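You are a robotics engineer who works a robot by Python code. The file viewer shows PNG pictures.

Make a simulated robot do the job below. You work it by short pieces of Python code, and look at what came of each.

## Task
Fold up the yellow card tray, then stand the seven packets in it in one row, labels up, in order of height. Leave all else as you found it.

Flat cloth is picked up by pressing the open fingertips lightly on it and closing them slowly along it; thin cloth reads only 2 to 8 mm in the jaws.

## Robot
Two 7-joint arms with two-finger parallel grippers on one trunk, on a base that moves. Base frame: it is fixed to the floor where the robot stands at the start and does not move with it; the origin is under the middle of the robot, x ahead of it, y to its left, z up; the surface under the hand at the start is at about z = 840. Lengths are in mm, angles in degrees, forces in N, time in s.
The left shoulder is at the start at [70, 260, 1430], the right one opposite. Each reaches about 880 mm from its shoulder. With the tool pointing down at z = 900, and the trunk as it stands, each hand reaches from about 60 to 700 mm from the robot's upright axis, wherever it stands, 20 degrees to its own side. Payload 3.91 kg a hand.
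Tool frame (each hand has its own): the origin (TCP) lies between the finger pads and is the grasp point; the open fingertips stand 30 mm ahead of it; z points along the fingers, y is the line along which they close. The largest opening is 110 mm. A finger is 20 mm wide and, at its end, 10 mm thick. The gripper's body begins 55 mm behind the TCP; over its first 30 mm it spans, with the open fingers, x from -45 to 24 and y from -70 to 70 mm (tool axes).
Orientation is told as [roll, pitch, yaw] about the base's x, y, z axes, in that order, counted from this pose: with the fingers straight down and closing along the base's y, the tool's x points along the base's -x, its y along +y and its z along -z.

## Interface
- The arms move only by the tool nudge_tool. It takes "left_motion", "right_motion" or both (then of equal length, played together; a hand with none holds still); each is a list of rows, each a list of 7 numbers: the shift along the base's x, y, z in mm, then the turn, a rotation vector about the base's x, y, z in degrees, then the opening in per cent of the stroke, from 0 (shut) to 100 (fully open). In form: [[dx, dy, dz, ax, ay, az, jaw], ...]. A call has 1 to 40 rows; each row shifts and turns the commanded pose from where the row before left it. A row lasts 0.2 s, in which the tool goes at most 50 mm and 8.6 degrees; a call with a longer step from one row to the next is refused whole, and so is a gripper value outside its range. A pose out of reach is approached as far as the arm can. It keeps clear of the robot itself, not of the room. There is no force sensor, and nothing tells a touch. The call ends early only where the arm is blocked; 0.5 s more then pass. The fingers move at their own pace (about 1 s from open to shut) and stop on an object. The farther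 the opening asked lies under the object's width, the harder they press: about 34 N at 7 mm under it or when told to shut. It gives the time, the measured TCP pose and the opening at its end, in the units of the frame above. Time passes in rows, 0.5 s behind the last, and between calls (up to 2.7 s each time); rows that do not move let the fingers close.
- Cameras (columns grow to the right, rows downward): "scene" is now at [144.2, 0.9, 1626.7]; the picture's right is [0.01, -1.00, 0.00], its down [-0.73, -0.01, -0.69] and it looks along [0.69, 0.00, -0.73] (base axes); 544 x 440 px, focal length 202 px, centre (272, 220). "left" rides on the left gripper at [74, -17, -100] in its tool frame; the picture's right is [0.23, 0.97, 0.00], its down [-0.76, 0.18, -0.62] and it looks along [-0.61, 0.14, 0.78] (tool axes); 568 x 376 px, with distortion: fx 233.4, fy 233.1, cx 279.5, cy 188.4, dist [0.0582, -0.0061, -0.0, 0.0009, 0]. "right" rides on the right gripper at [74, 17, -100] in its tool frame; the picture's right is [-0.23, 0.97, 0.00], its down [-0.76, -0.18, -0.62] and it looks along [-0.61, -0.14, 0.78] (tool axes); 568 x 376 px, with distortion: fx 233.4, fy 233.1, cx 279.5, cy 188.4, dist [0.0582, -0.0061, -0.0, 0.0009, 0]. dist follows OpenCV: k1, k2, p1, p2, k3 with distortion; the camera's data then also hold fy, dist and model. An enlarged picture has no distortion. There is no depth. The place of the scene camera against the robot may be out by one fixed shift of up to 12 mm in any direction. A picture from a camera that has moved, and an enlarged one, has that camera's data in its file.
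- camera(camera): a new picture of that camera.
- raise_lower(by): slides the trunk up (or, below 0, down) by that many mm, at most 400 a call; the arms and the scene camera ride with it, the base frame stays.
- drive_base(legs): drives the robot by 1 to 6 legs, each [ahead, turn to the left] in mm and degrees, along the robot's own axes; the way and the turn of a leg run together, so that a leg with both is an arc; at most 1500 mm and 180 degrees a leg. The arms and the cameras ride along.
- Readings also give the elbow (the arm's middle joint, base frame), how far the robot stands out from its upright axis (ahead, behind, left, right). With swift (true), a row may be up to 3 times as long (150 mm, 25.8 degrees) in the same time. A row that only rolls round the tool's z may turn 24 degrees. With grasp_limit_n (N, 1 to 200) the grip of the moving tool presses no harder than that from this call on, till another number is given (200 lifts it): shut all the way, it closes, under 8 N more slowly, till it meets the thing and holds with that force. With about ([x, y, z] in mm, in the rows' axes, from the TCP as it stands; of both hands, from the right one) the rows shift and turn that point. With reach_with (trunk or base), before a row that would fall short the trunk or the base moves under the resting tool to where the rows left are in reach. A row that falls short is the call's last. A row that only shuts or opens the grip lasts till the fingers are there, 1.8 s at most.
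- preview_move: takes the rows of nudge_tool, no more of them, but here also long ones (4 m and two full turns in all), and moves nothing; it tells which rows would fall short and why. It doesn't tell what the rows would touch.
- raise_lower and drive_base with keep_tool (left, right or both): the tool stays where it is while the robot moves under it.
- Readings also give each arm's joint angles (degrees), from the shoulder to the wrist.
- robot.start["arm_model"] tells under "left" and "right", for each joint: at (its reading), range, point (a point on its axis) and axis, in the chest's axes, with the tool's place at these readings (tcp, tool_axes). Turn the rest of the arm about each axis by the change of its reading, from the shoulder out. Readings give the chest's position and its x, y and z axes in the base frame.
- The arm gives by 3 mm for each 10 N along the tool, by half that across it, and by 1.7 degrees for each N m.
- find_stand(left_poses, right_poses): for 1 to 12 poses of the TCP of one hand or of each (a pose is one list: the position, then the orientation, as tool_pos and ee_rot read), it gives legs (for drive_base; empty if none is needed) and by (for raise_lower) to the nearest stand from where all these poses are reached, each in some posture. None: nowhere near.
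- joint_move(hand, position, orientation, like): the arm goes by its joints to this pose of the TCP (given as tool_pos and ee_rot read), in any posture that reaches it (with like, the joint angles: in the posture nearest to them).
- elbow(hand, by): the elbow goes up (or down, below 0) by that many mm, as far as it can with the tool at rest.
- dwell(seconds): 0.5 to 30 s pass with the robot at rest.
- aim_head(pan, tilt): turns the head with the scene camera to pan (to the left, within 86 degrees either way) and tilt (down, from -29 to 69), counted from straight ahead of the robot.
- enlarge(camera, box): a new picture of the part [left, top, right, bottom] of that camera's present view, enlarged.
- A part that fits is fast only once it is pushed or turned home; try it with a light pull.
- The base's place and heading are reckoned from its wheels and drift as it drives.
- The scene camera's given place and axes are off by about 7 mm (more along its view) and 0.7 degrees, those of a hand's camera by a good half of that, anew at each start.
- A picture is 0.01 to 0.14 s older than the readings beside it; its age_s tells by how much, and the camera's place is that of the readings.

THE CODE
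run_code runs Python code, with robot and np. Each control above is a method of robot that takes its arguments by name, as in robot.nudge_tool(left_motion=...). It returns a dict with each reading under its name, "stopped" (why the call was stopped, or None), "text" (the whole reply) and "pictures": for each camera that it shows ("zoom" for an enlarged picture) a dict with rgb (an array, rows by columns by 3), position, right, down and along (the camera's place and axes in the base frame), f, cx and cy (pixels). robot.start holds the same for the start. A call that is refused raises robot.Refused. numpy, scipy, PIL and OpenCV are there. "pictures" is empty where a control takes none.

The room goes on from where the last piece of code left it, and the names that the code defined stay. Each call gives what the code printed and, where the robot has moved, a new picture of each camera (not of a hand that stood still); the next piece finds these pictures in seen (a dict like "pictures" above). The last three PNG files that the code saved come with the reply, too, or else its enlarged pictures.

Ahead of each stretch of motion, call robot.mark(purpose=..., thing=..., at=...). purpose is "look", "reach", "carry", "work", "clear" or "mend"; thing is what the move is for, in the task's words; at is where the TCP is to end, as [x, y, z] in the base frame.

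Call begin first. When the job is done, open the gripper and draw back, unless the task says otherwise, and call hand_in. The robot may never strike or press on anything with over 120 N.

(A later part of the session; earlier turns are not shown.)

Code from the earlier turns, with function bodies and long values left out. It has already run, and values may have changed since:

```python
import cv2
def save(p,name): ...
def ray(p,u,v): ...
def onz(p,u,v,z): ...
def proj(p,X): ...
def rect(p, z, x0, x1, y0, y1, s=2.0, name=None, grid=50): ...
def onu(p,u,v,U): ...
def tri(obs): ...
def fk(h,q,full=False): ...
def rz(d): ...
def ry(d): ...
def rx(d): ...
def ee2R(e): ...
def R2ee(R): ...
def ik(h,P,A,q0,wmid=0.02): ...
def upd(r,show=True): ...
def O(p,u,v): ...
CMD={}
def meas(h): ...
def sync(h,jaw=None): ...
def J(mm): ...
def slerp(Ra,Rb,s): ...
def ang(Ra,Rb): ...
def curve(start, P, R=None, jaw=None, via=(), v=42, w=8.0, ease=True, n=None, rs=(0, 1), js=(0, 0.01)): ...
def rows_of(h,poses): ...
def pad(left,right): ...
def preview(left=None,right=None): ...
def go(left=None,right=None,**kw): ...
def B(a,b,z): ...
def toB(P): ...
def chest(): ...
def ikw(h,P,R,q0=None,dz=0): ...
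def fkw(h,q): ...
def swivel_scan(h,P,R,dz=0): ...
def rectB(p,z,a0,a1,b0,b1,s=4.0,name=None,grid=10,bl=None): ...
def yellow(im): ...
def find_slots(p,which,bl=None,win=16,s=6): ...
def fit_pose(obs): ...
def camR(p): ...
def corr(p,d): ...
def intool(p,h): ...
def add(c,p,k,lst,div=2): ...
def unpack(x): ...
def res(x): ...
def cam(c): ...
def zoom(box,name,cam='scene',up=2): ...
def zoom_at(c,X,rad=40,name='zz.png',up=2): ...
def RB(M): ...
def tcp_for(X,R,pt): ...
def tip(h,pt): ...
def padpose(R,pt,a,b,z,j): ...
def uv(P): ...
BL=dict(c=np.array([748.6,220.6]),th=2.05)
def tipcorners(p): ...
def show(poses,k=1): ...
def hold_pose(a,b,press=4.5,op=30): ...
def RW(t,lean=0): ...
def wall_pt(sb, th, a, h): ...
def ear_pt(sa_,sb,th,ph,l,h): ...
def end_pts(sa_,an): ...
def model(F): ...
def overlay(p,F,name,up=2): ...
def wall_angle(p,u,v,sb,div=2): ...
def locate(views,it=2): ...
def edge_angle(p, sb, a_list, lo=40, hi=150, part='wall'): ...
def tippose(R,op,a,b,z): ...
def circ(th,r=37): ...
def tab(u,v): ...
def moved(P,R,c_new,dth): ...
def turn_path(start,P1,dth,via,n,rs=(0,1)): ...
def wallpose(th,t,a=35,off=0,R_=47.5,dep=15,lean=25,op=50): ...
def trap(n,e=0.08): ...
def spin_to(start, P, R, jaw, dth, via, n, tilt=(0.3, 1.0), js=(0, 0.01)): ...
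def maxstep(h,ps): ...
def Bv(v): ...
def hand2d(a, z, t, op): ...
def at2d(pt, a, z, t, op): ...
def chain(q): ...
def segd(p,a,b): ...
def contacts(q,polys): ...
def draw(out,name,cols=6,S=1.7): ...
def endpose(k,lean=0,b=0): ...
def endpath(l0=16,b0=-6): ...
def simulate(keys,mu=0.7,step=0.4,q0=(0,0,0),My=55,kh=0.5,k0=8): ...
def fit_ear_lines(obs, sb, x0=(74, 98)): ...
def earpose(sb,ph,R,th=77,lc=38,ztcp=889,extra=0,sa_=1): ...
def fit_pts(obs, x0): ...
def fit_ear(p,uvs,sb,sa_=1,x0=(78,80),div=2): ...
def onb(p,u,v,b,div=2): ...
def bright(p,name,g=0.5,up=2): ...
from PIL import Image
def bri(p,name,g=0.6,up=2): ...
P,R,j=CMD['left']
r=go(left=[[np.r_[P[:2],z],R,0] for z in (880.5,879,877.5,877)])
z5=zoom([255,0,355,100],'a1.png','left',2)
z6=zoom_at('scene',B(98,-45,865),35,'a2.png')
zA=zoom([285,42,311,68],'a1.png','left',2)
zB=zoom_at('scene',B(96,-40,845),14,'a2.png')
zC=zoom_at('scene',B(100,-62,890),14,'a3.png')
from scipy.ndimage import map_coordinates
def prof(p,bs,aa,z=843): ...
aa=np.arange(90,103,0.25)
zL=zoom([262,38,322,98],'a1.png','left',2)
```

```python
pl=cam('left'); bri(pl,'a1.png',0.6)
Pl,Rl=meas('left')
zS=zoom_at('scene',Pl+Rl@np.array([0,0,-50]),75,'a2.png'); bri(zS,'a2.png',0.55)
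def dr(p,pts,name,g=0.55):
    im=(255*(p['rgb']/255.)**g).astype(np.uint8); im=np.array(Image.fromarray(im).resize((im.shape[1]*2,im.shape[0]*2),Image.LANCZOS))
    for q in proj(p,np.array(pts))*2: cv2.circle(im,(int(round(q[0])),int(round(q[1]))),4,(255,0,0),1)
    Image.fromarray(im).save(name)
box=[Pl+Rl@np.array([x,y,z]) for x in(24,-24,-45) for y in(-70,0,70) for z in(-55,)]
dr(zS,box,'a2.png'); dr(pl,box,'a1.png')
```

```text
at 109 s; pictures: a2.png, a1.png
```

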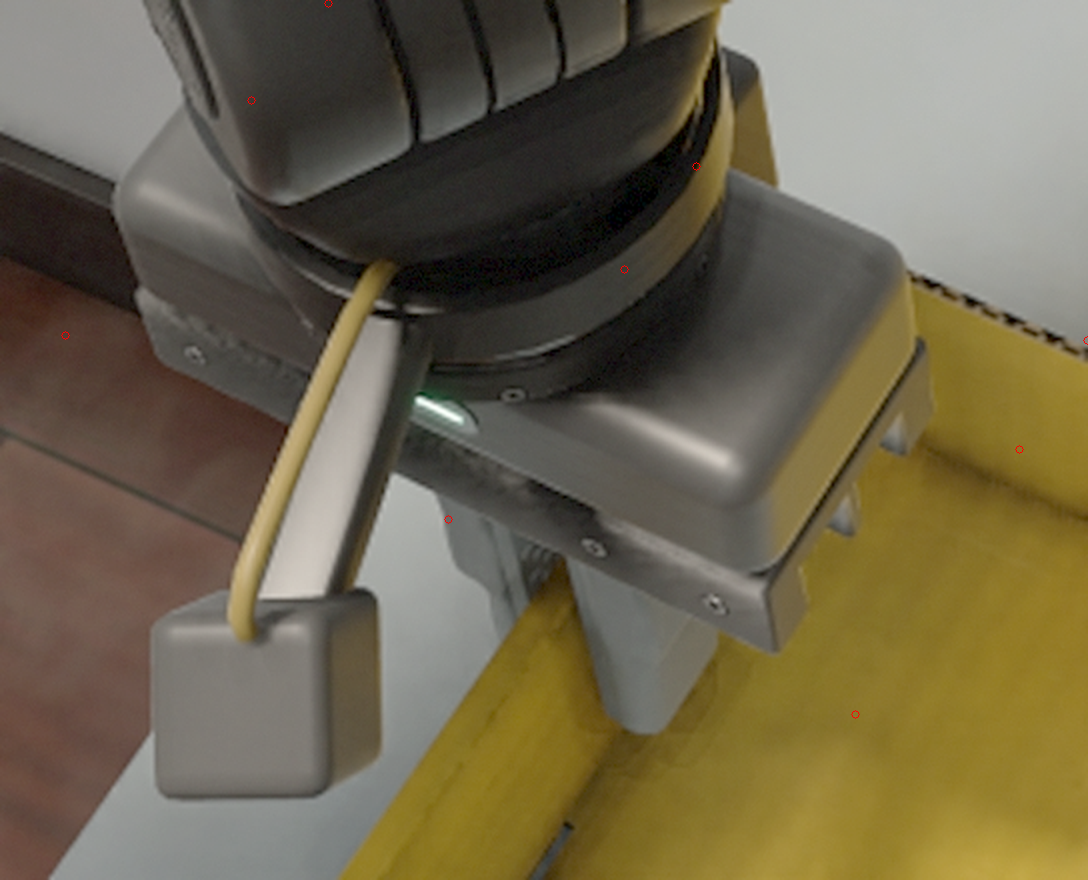

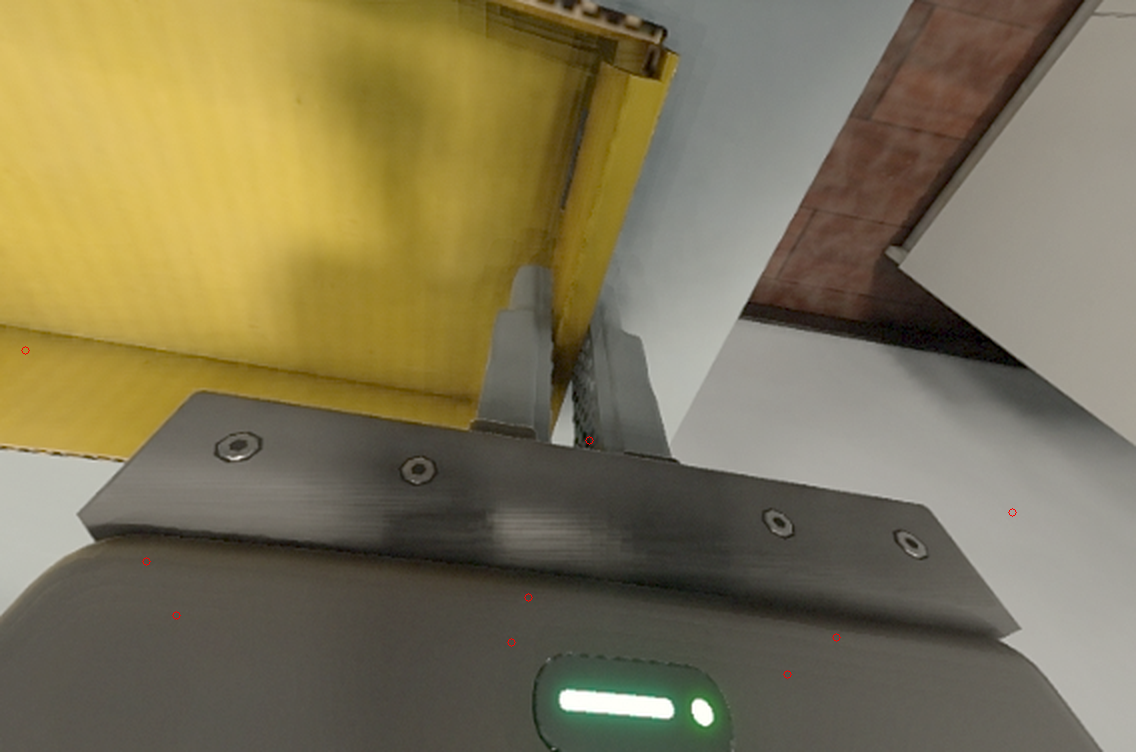

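```python
for nm,(l,s) in dict(low_in=((200,391),(777,652)),low_out=((924,505),(160,360)),up_in=((78,514),(766,580)),up_out=((1020,630),(137,292)),scr1=((238,447),(714,603)),scr2=((418,470),(594,546)),scr4=((911,544),(195,355))).items():
    X=tri([O(pl,*l),O(zS,*s)]); print(nm,(Rl.T@(X[0]-Pl)).round(1),X[1:])
# camera cube corners from the scene view are only rays; print the fingertip in the tool frame too
X=tri([O(pl,528,266),O(zS,640,732)]); print('tipB',(Rl.T@(X[0]-Pl)).round(1),X[1:])
```

```text
low_in [ 19.6 -53.9 -52.9] ([0.3, 0.3],)
low_out [ 22.2  54.5 -55.9] ([0.9, 0.9],)
up_in [ 19.1 -54.  -72.6] ([0.2, 0.2],)
up_out [ 21.8  54.9 -74.2] ([1.1, 1.1],)
scr1 [ 20.5 -44.8 -61.9] ([0.5, 0.5],)
scr2 [ 20.1 -23.5 -61.1] ([0.8, 0.8],)
scr4 [ 22.7  46.  -64.2] ([1.1, 1.1],)
tipB [  6.7 -10.6  34. ] ([0.0, 0.0],)
at 109 s; pictures: none, as the robot has not moved
```

```python
def leanpose(a,bt,zt,lam,op):
    R=RB(ry(-lam)); tc=B(a,bt,zt)
    return [tc-30*R[:,2],R,J(op)]
t=leanpose(99.8,35,861,52,12.5)
print('tool z',t[1][:,2].round(2),'edge',toB(t[0]+t[1]@np.array([21,0,-55])).round(1),'cam',toB(t[0]+t[1]@np.array([74,-17,-100])).round(1))
LP=[leanpose(99.8,2.0,855.5,0,12.5),leanpose(99.8,2.2,856,0,12.5)]
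lam=[3,9,16,23,30,37,43,48,51,52]
for l in lam: LP.append(leanpose(99.8,2.2+32.8*l/52,857+4*(l/52)**3,l,12.5))
Pr,Rr,jr=CMD['right']
RPp=[[np.r_[Pr[:2],913.5],Rr,jr],[np.r_[Pr[:2],911.5],Rr,jr]]
preview(left=LP,right=RPp)
```

```text
tool z [ 0.74 -0.28 -0.62] edge [ 99.8 -44.9 896.8] cam [  82.8 -113.   882.7]
12 rows: every row is in reach
at 109 s; pictures: scene
```

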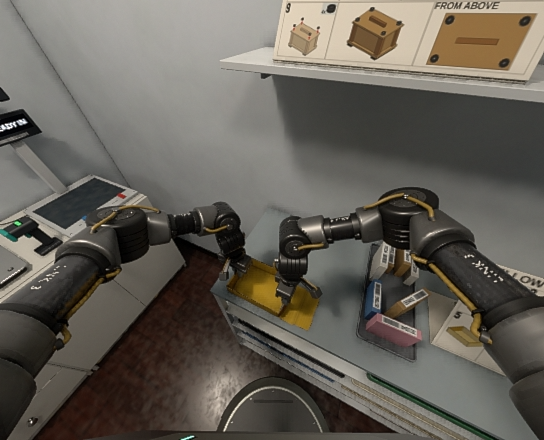

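```python
LP=[leanpose(99.9,1.5,852,0,0),leanpose(99.8,2.0,855.5,0,0),leanpose(99.8,2.2,855.8,0,12.5),leanpose(99.8,2.2,855.8,0,12.5)]
def lp(l): return leanpose(99.8,2.2+32.8*l/52,856+5*(l/52)**3,l,12.5)
LP+=[lp(l) for l in (3,8,14,20,25,28)]
robot.mark(purpose='work',thing='card tray: lean the palm over the left end wall',at=[float(x) for x in lp(52)[0]])
r=go(left=LP,right=RPp)
print(toB(tip('left',[0,0,30])))
z6=zoom_at('scene',B(60,0,865),90,'a2.png'); bri(z6,'a2.png')
pl=cam('left'); bri(pl,'a1.png')
```

```text
t 111.7 stopped None
  left [796.1 393.4 885.5] [  0.1 -28.  -20.5] 13.1 [64, 29, -101, 97, -41, -40, 115]
  right [720.  206.3 917.8] [-0.4  0.  70. ] 48.7 [78, 5, -111, 94, -69, -14, 115]
  chest [279.5, 213.4, 1358.7] [280.1, 213.4, 5.3]
  err left [-0.8 -2.   2.2] [ 0.1 -0.   0. ]
  err right [-0.2 -0.2  6.3] [-0.1 -0.4  0.5]
[ 97.70067192  19.84147209 859.01161256]
at 112 s; pictures: scene, left, a2.png, a1.png
```

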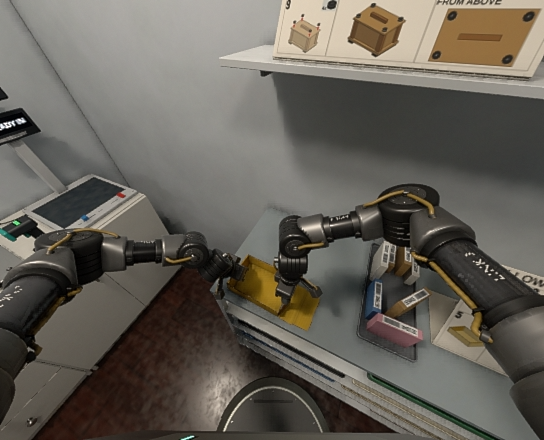

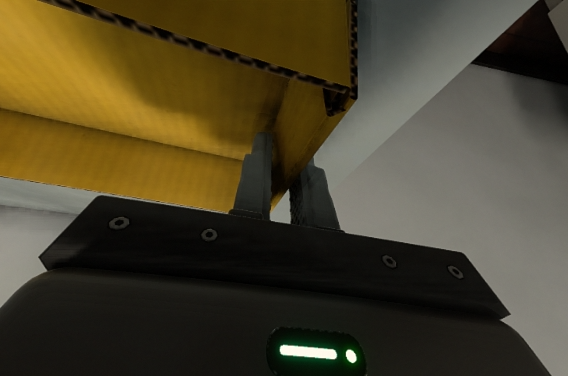

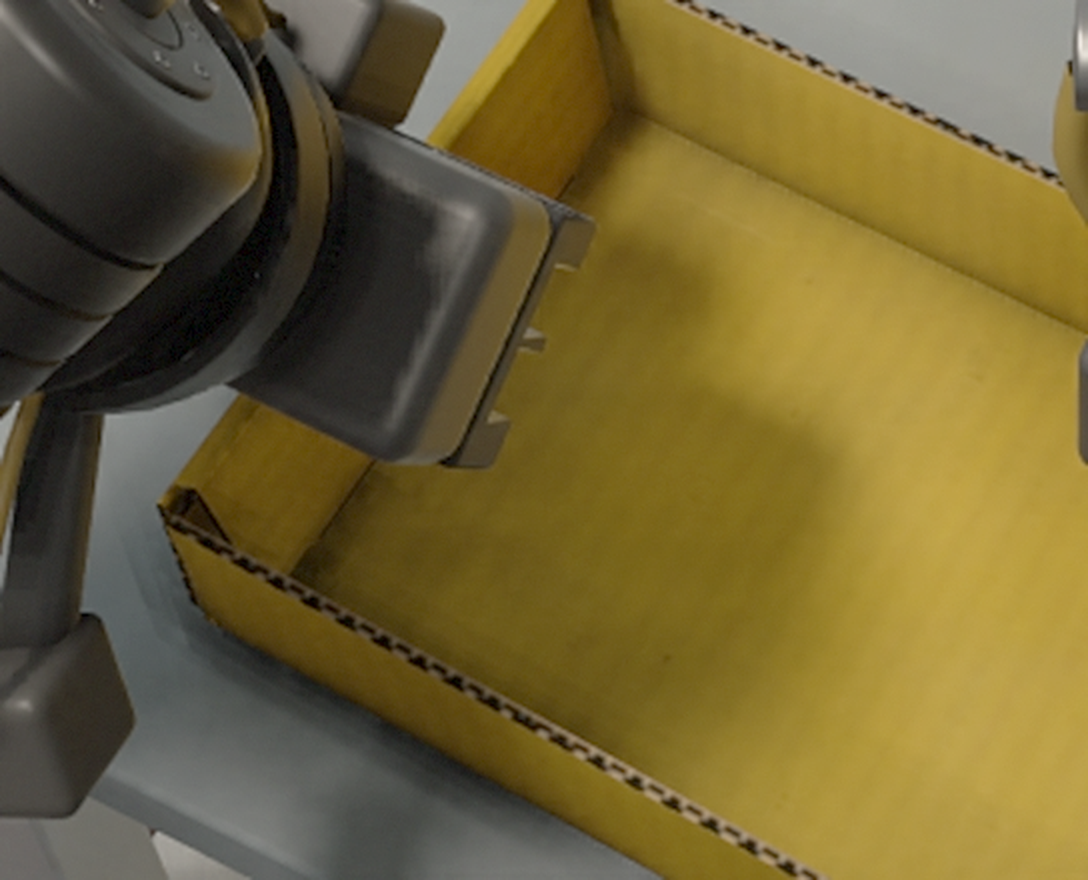

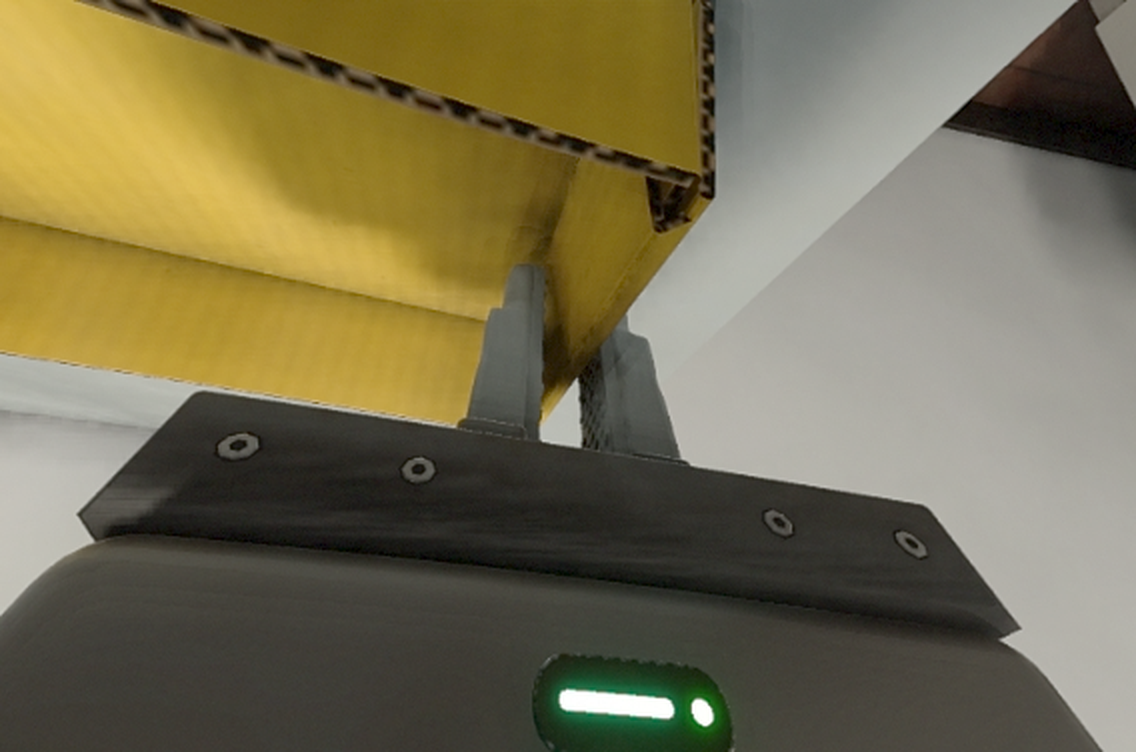

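```python
print('before',toB(onz(zC,*(np.array([498,460])/2),891.7)) , 'now',toB(onz(z6,*(np.array([160,503])/2),891.7)))
print('bottom before',toB(onz(zC,*(np.array([582,643])/2),841)) , 'now',toB(onz(z6,*(np.array([215,622])/2),841)))
zq=zoom([310,70,370,125],'a1.png','left',2); bri(zq,'a1.png',0.5)
```

```text
before [101.82885197 -65.7099154  891.7       ] now [103.99991009 -58.74818417 891.7       ]
bottom before [101.81410931 -63.76197239 841.        ] now [102.20627137 -57.64616835 841.        ]
at 112 s; pictures: a1.png
```

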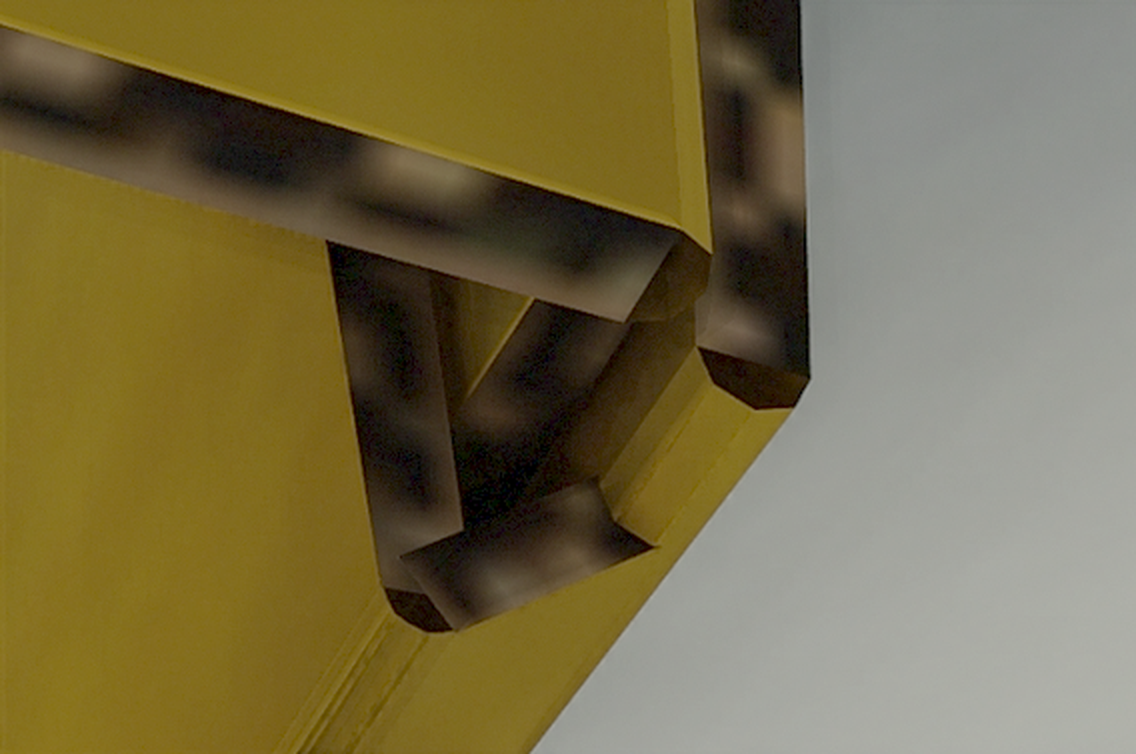

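```python
def turnBL(dth,piv):
    piv=np.array(piv[:2]); BL['c']=piv+rz(dth)[:2,:2]@(BL['c']-piv); BL['th']+=dth
PIV=B(-105,0,0); turnBL(-1.8,PIV)
print('tip now',toB(tip('left',[0,0,30])))
b0=toB(tip('left',[0,0,30]))[1]
LP=[]
ls=[30,34,39,44,48,51,52]; prev=28
for l in ls:
    turnBL(-1.2*(l-prev)/24,PIV); prev=l
    LP.append(leanpose(101.0,b0+(33-b0)*(l-28)/24,856.8+(861.5-856.8)*((l-28)/24)**2,l,12.5))
RPp=[[np.r_[Pr[:2],909.0],Rr,jr]]
r=go(left=LP,right=RPp)
print('tip',toB(tip('left',[0,0,30])),'edge',toB(tip('left',[21,0,-55])))
z6=zoom_at('scene',B(60,0,865),90,'a2.png'); bri(z6,'a2.png')
pl=cam('left'); bri(pl,'a1.png')
```

```text
tip now [ 98.22388707  13.46469955 859.01161256]
t 113.4 stopped None
  left [808.3 389.1 881.1] [  0.3 -51.8 -23.6] 13.1 [55, 34, -111, 97, 14, -41, 76]
  right [718.7 205.5 916.2] [-0.4  0.  70. ] 48.7 [78, 5, -111, 94, -69, -14, 114]
  chest [278.6, 215.1, 1361.1] [280.1, 213.4, 5.3]
  err left [-2.2 -1.7  1.1] [0.2 0.1 0.1]
  err right [-1.5 -1.   7.2] [-0.1 -0.4  0.5]
tip [ 98.70112396  31.62212706 862.54800245] edge [ 98.4241246  -48.16212999 898.60900075]
at 113 s; pictures: scene, left, a2.png, a1.png
```

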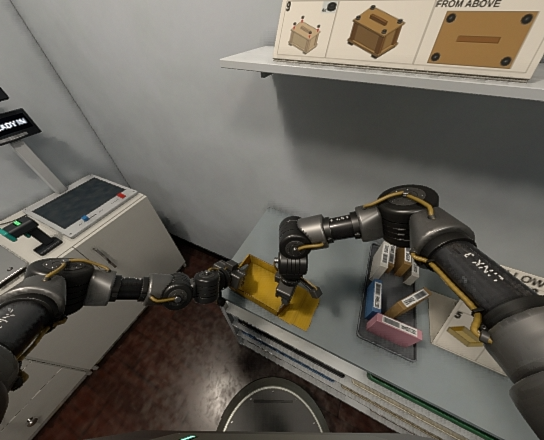

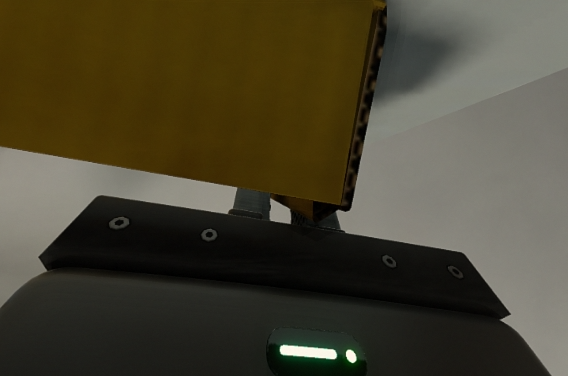

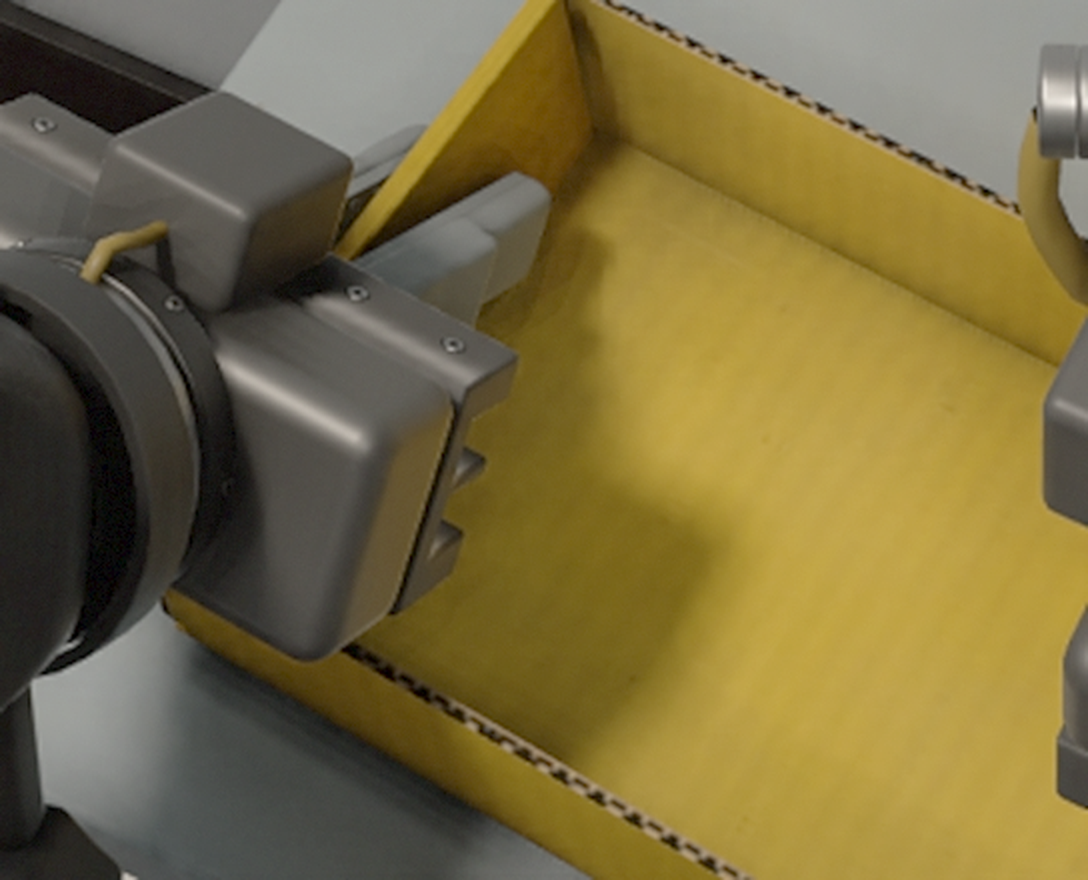

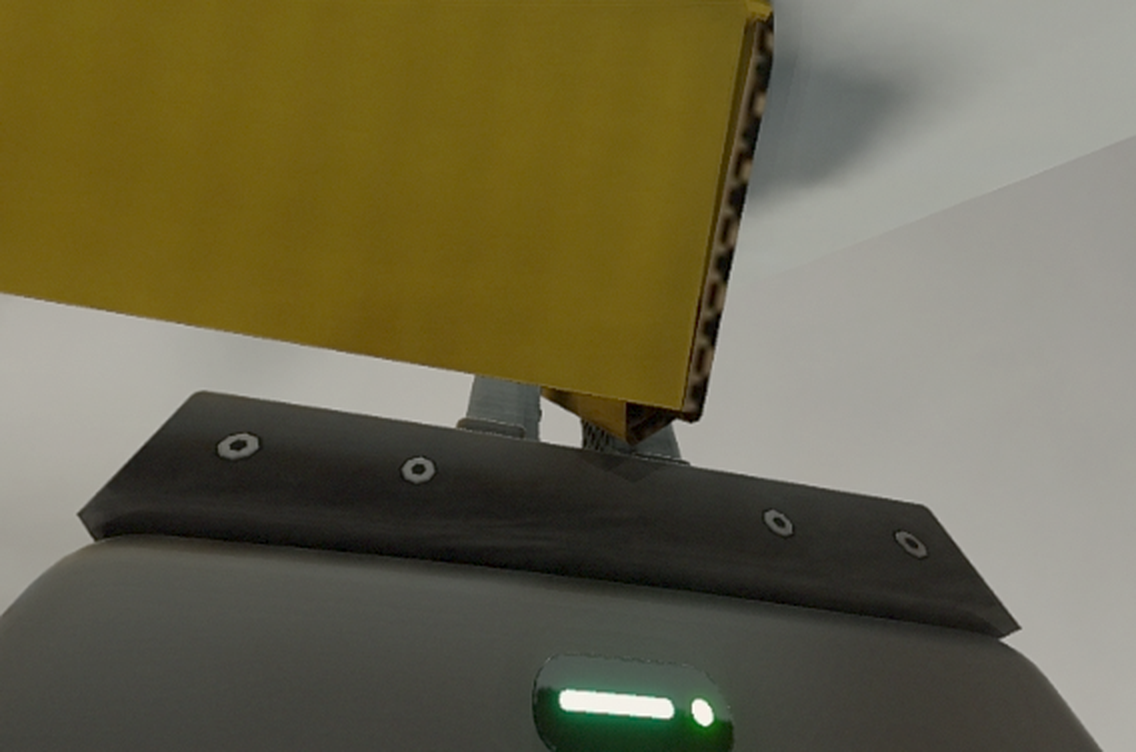

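```python
print('cam',toB(pl['position']))
Xb=onz(pl,772/2,8/2,841.5); print('bottom outer',toB(Xb))
bb=toB(Xb)[1]
for nm,q,db in (('outer top',(700,420),0),('strip peak',(632,443),4.6),('longwall top',(683,405),-3),('longwall top far',(0,293),-3)):
    print(nm,toB(onb(pl,q[0]/2,q[1]/2,bb+db)).round(1))
print('far corner floor (scene)',toB(onz(z6,597/2,130/2,843)).round(1), 'far crease',toB(onz(z6,1040/2,355/2,843)).round(1))
```

```text
cam [  82.07964311 -116.95828486  888.57851399]
bottom outer [106.9359213  -63.24514355 841.5       ]
outer top [-612.6 -494.   874.8]
strip peak [-610.3 -500.2  875.8]
longwall top [-615.3 -492.7  875. ]
longwall top far [-626.3 -517.9  877.2]
far corner floor (scene) [ 93.   68.8 843. ] far crease [-14.7  68.8 843. ]
at 113 s; pictures: none, as the robot has not moved
```

```python
def cutB(p,u,v,b=None,a=None):
    o=np.array(p['position'],float); X=onz(p,u,v,o[2]-100); X2=onz(p,u,v,o[2]+100)
    d=X-o
    if d@np.array(p['along'])<0: d=-d
    ob=toB(o); db=toB(o+d)-ob
    t=(b-ob[1])/db[1] if b is not None else (a-ob[0])/db[0]
    return ob+t*db
for bb in(-63.2,-66):
  for nm,q,db in (('outer bot',(772,8),0),('outer top',(700,420),0),('strip peak',(632,443),4.6),('longwall top',(683,405),-3),('longwall top far',(0,293),-3)):
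    print(bb,nm,cutB(pl,q[0]/2,q[1]/2,b=bb+db).round(1))
print('edge',cutB(pl,620/2,455/2,b=-48.2))
```

```text
-63.2 outer bot [107.  -63.2 841.5]
-63.2 outer top [107.8 -63.2 890.5]
-63.2 strip peak [101.4 -58.6 895.2]
-63.2 longwall top [104.  -66.2 889.1]
-63.2 longwall top far [ 38.8 -66.2 889.8]
-66 outer bot [105.7 -66.  843.9]
-66 outer top [106.4 -66.  890.4]
-66 strip peak [100.5 -61.4 894.8]
-66 longwall top [102.8 -69.  889.1]
-66 longwall top far [ 41.1 -69.  889.8]
edge [103.36371918 -48.2        898.41462237]
at 113 s; pictures: none, as the robot has not moved
```

```python
P,R,j=CMD['left']; P=P+0.8*(B(1,0,0)-B(0,0,0))
robot.mark(purpose='work',thing='card tray: press the left end wall top down',at=[float(P[0]),float(P[1]),float(P[2]-7)])
r=go(left=[[P,R,0],[P,R,0],[P,R,0]]+[[P-[0,0,d],R,0] for d in (2.5,5,7.5,10,12)],grasp_limit_n=10)
print(r['text'][-700:])
print('tip',toB(tip('left',[0,0,30])),'edge',toB(tip('left',[21,0,-55])))
z6=zoom_at('scene',B(80,30,865),50,'a2.png'); bri(z6,'a2.png')
zq=zoom([270,175,380,245],'a1.png','left',2); bri(zq,'a1.png',0.5)
```

```text
t 115.8 stopped None
  left [809.8 390.  877.7] [ -0.1 -51.9 -23.5] 9.3 [55, 34, -110, 96, 14, -40, 76]
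  right [718.4 205.2 916.2] [-0.6  0.  69.9] 48.7 [78, 5, -111, 94, -69, -14, 114]
  chest [276.3, 213.8, 1360.4] [280.1, 213.4, 5.3]
  err left [-1.  -1.5  9.7] [-0.   0.1 -0.1]
  err right [-1.8 -1.3  7.2] [-0.2 -0.6  0.4]
877.7]
left_ee_rot: [-0.1, -51.9, -23.5]
left_opening: 9.3
left_joint angles: [54.7, 33.7, -110.4, 96.1, 14.1, -39.7, 76.2]
left_elbow: [569.4, 686.7, 1160.0]
right_tool_pos: [718.4, 205.2, 916.2]
right_ee_rot: [-0.6, 0.0, 69.9]
right_opening: 48.7
right_joint angles: [78.0, 4.9, -111.3, 93.8, -68.6, -13.7, 114.0]
right_elbow: [740.9, -9.3, 1271.4]
left joints allow a turn about the tool's z of: [270.0, -180.0]
trunk travel left (down, up): [-870.0, 70.0]
robot x, y, heading: [280.1, 213.4, 5.3]
stands out: [577.0, 284.0, 524.0, 331.0]
chest position: [276.3, 213.8, 1360.4]
chest axes: [[0.9957, 0.0926, 0.0027], [-0.0926, 0.9957, -0.0002], [-0.0027, -0.0001, 1.0]]
head pan, tilt: [0.4, 46.5]
tip [ 99.95593099  32.67168899 859.18895194] edge [100.1331151  -47.1753806  895.11128598]
at 116 s; pictures: scene, left, a2.png, a1.png
```

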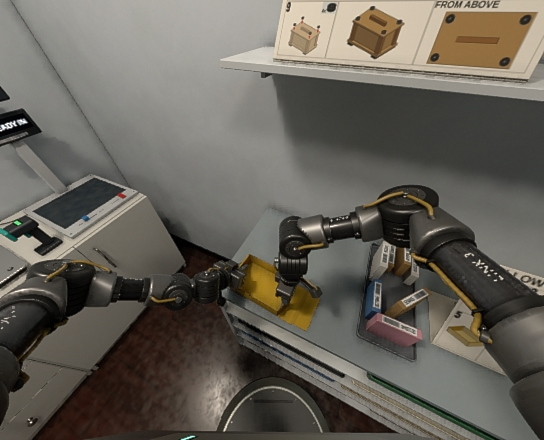

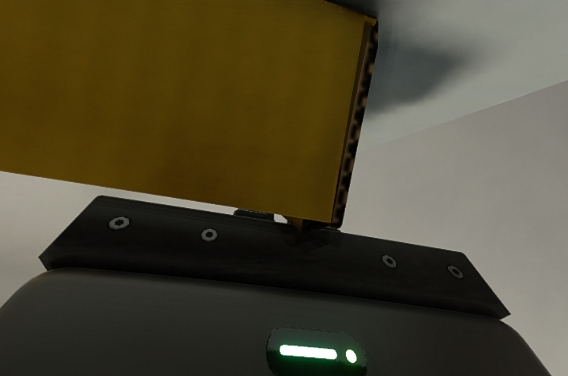

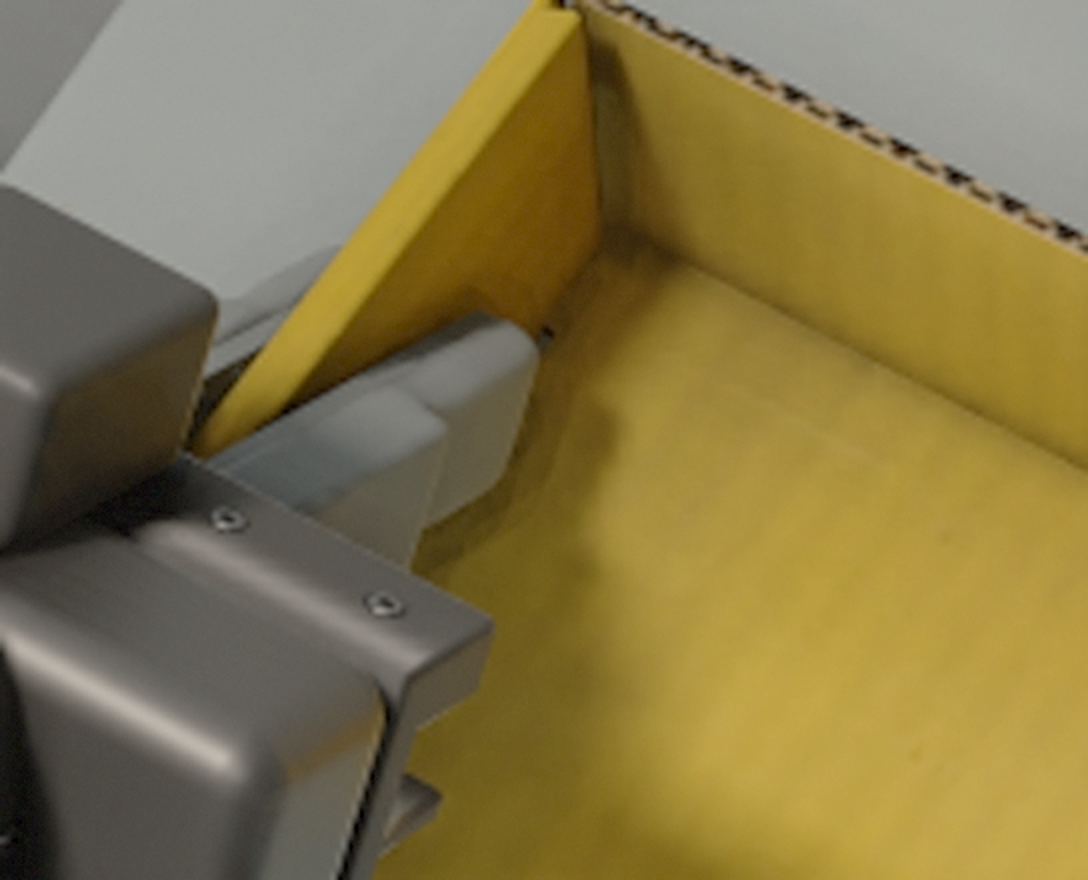

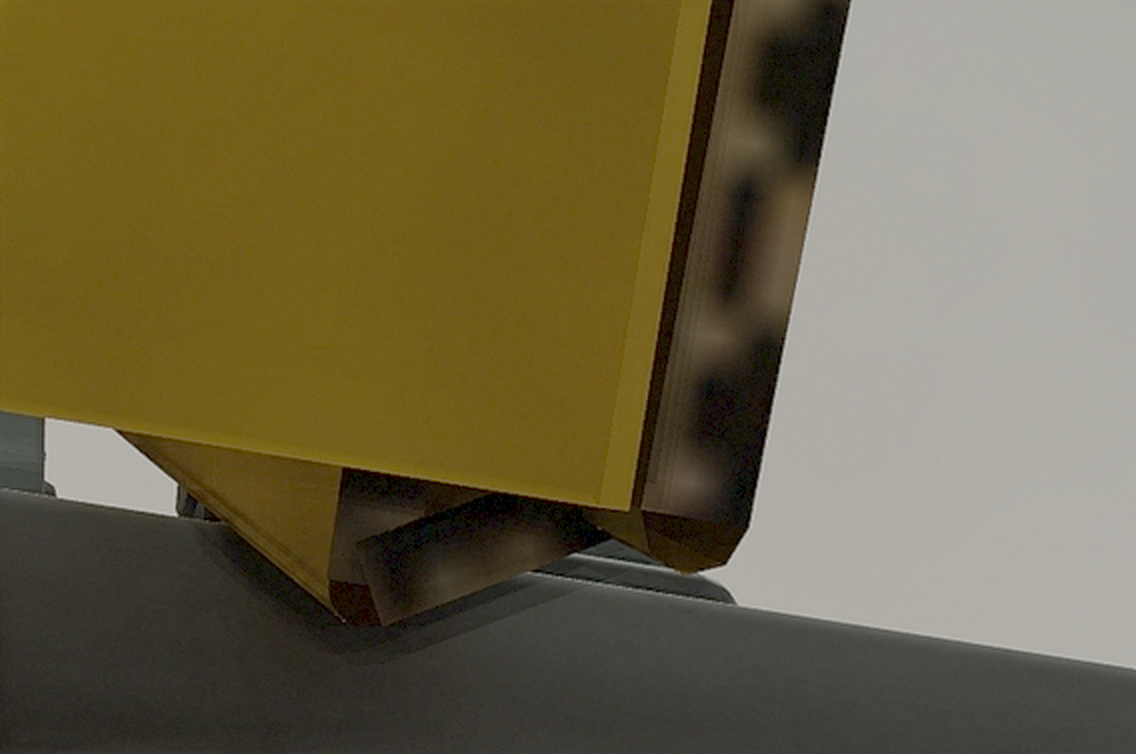

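```python
P,R,j=CMD['left']
r=go(left=[[P,R,0],[P,R,0],[P,R,0]]+[[P-[0,0,d],R,0] for d in (1.5,3,4.5)],grasp_limit_n=17)
print(r['text'][-200:])
print('tip',toB(tip('left',[0,0,30])),'edge',toB(tip('left',[21,0,-55])))
z6=zoom_at('scene',B(80,30,865),50,'a2.png'); bri(z6,'a2.png')
zq=zoom([270,175,380,245],'a1.png','left',2); bri(zq,'a1.png',0.5)
```

```text
t 117.0 stopped None
  left [809.8 390.  877.5] [ -0.1 -51.8 -23.4] 8.5 [55, 34, -110, 96, 13, -39, 76]
  right [719.6 205.9 916.8] [-0.6  0.  69.9] 48.8 [78, 5, -111, 94, -69, -14, 114]
  chest [275.9, 213.9, 1361.1] [280.1, 213.4, 5.3]
  err left [-1.  -1.5 14. ] [0.  0.2 0. ]
  err right [-0.6 -0.6  7.8] [-0.2 -0.6  0.4]
5.3]
stands out: [576.0, 284.0, 524.0, 331.0]
chest position: [275.9, 213.9, 1361.1]
chest axes: [[0.9957, 0.0925, 0.0033], [-0.0925, 0.9957, 0.0], [-0.0033, -0.0003, 1.0]]
head pan, tilt: [0.4, 46.5]
tip [ 99.99709001  32.63941551 858.9477764 ] edge [100.03500146 -47.14502389 895.00941518]
at 117 s; pictures: scene, a2.png, a1.png
```

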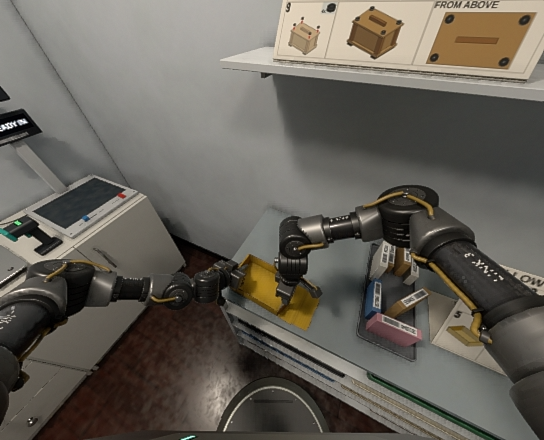

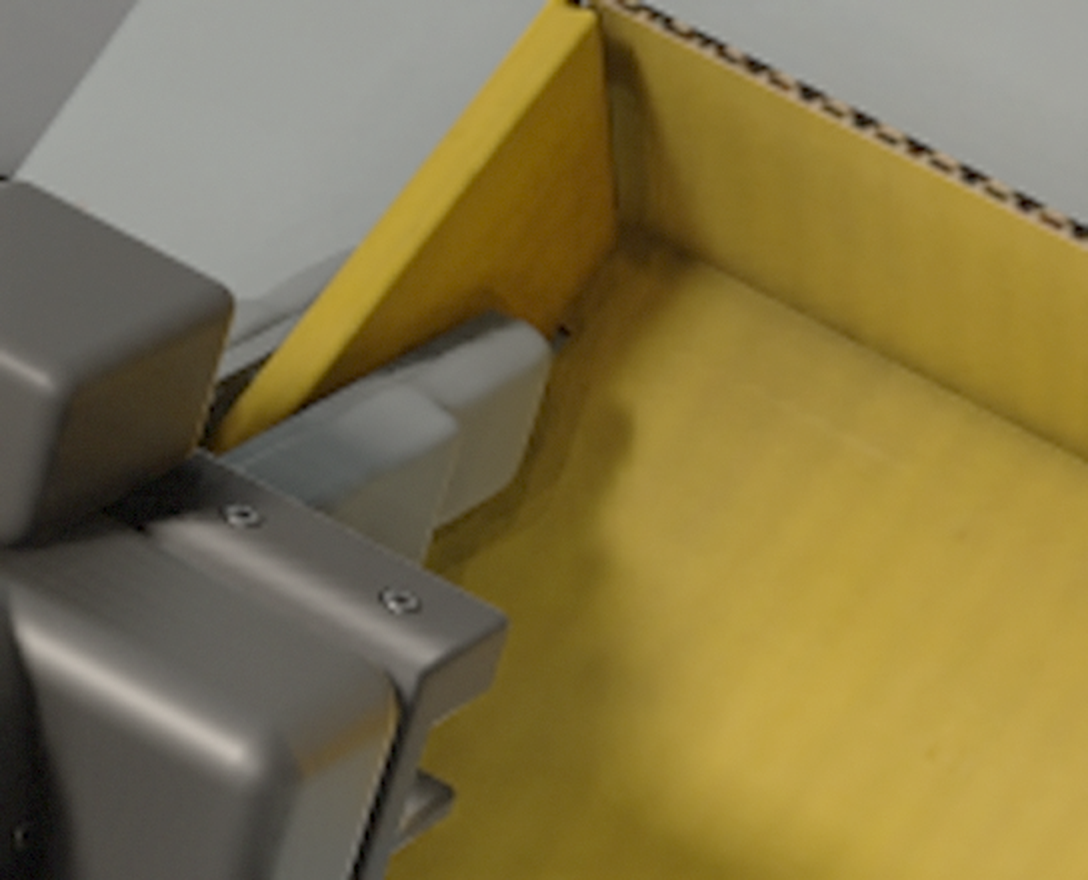

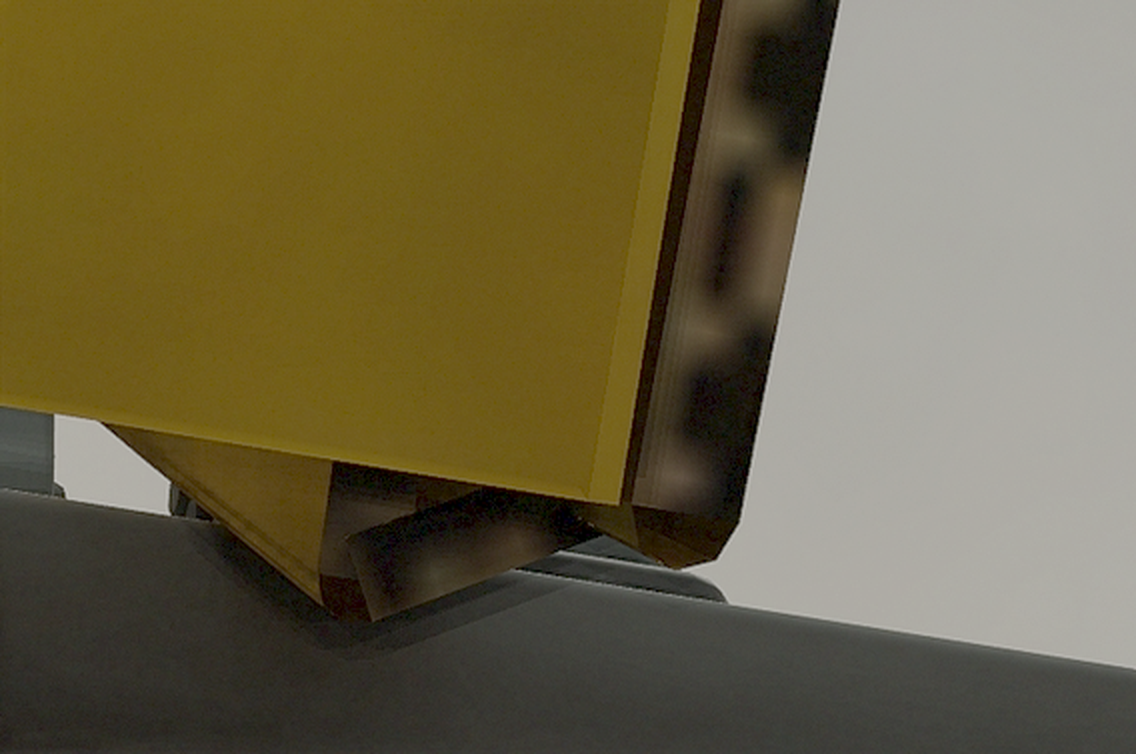

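```python
P,R,j=CMD['left']
r=go(left=[[P,R,0]]*4,grasp_limit_n=7)
print(r['text'][-200:])
print('tip',toB(tip('left',[0,0,30])),'edge',toB(tip('left',[21,0,-55])))
z6=zoom_at('scene',B(80,30,865),50,'a2.png'); bri(z6,'a2.png')
zq=zoom([270,175,380,245],'a1.png','left',2); bri(zq,'a1.png',0.5)
```

```text
t 117.9 stopped None
  left [809.9 390.  877.5] [ -0.1 -51.8 -23.4] 8.5 [55, 34, -110, 96, 13, -39, 76]
  right [719.5 205.8 916.8] [-0.6  0.  69.9] 48.9 [78, 5, -111, 94, -69, -14, 114]
  chest [275.9, 213.9, 1361.0] [280.1, 213.4, 5.3]
  err left [-0.9 -1.5 14. ] [0.  0.2 0. ]
  err right [-0.7 -0.7  7.8] [-0.2 -0.6  0.4]

stands out: [576.0, 284.0, 524.0, 331.0]
chest position: [275.9, 213.9, 1361.0]
chest axes: [[0.9957, 0.0925, 0.0033], [-0.0925, 0.9957, -0.0001], [-0.0033, -0.0003, 1.0]]
head pan, tilt: [0.4, 46.5]
tip [100.03693181  32.73113591 858.9477764 ] edge [100.07484325 -47.05330349 895.00941518]
at 118 s; pictures: scene, a2.png, a1.png
```

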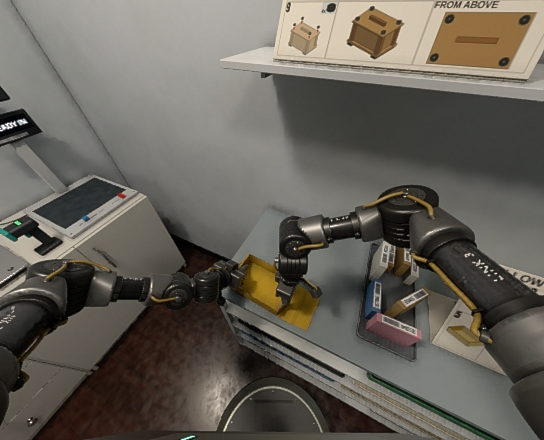

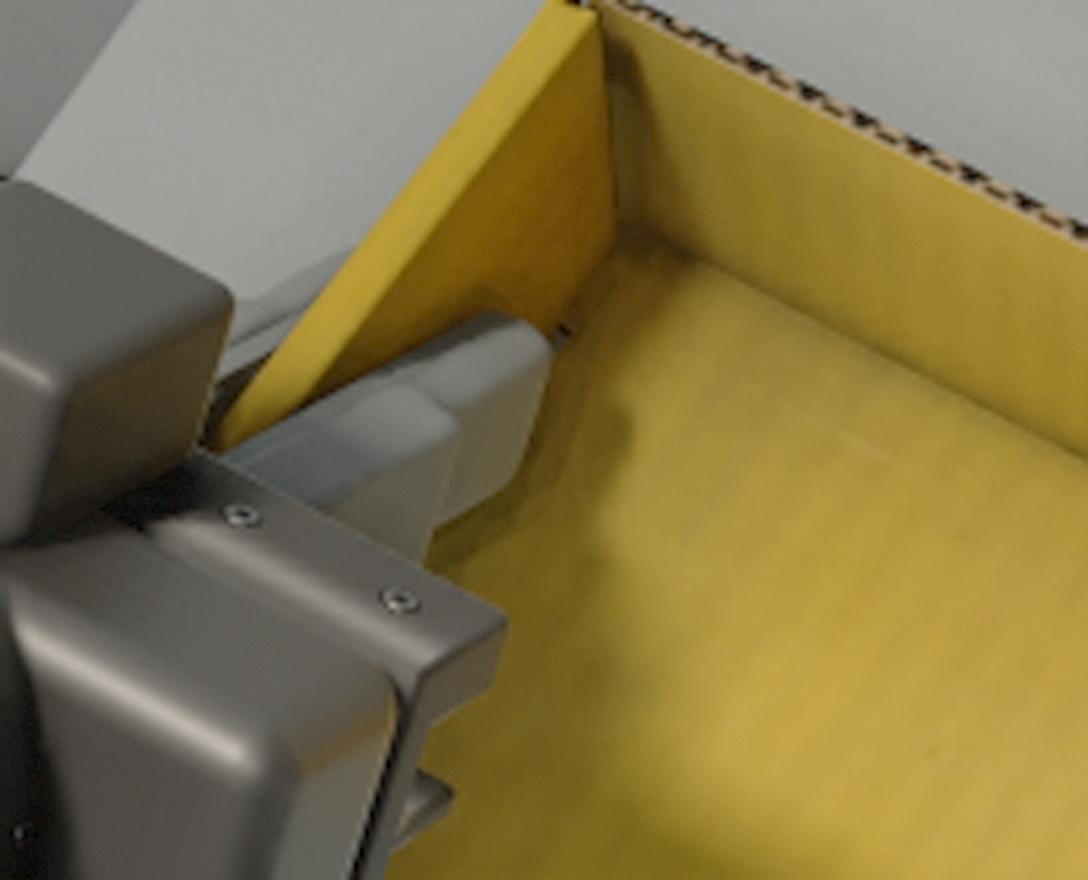

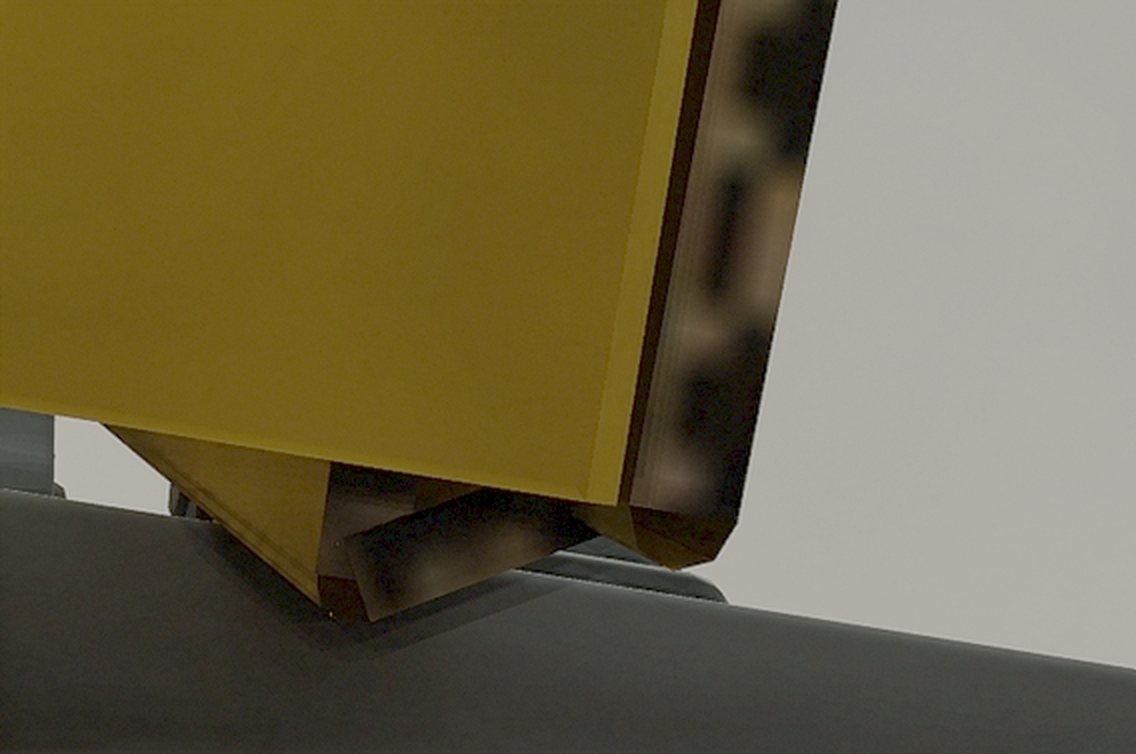

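```python
P,R,j=CMD['left']; ea=B(1,0,0)-B(0,0,0)
r=go(left=[[P+ea*d,R,0] for d in (1,2,3)],grasp_limit_n=12)
print(r['text'][-120:])
print('tip',toB(tip('left',[0,0,30])),'edge',toB(tip('left',[21,0,-55])))
z6=zoom_at('scene',B(80,30,865),50,'a2.png'); bri(z6,'a2.png')
zq=zoom([270,175,380,245],'a1.png','left',2); bri(zq,'a1.png',0.5)
```

```text
t 118.7 stopped None
  left [809.9 390.  877.4] [ -0.1 -51.8 -23.4] 8.4 [55, 34, -110, 96, 13, -39, 76]
  right [718.9 205.4 915.3] [-0.7 -0.1 69.8] 49.1 [78, 5, -111, 94, -69, -14, 114]
  chest [276.4, 213.1, 1361.2] [280.1, 213.4, 5.3]
  err left [-2.1 -4.3 13.9] [0.  0.2 0. ]
  err right [-1.3 -1.1  6.3] [-0.1 -0.7  0.3]
]
chest axes: [[0.9957, 0.0923, 0.0039], [-0.0923, 0.9957, 0.0005], [-0.0038, -0.0008, 1.0]]
head pan, tilt: [0.4, 46.5]
tip [100.03693181  32.73113591 858.8477764 ] edge [100.07484325 -47.05330349 894.90941518]
at 119 s; pictures: scene, a2.png, a1.png
```

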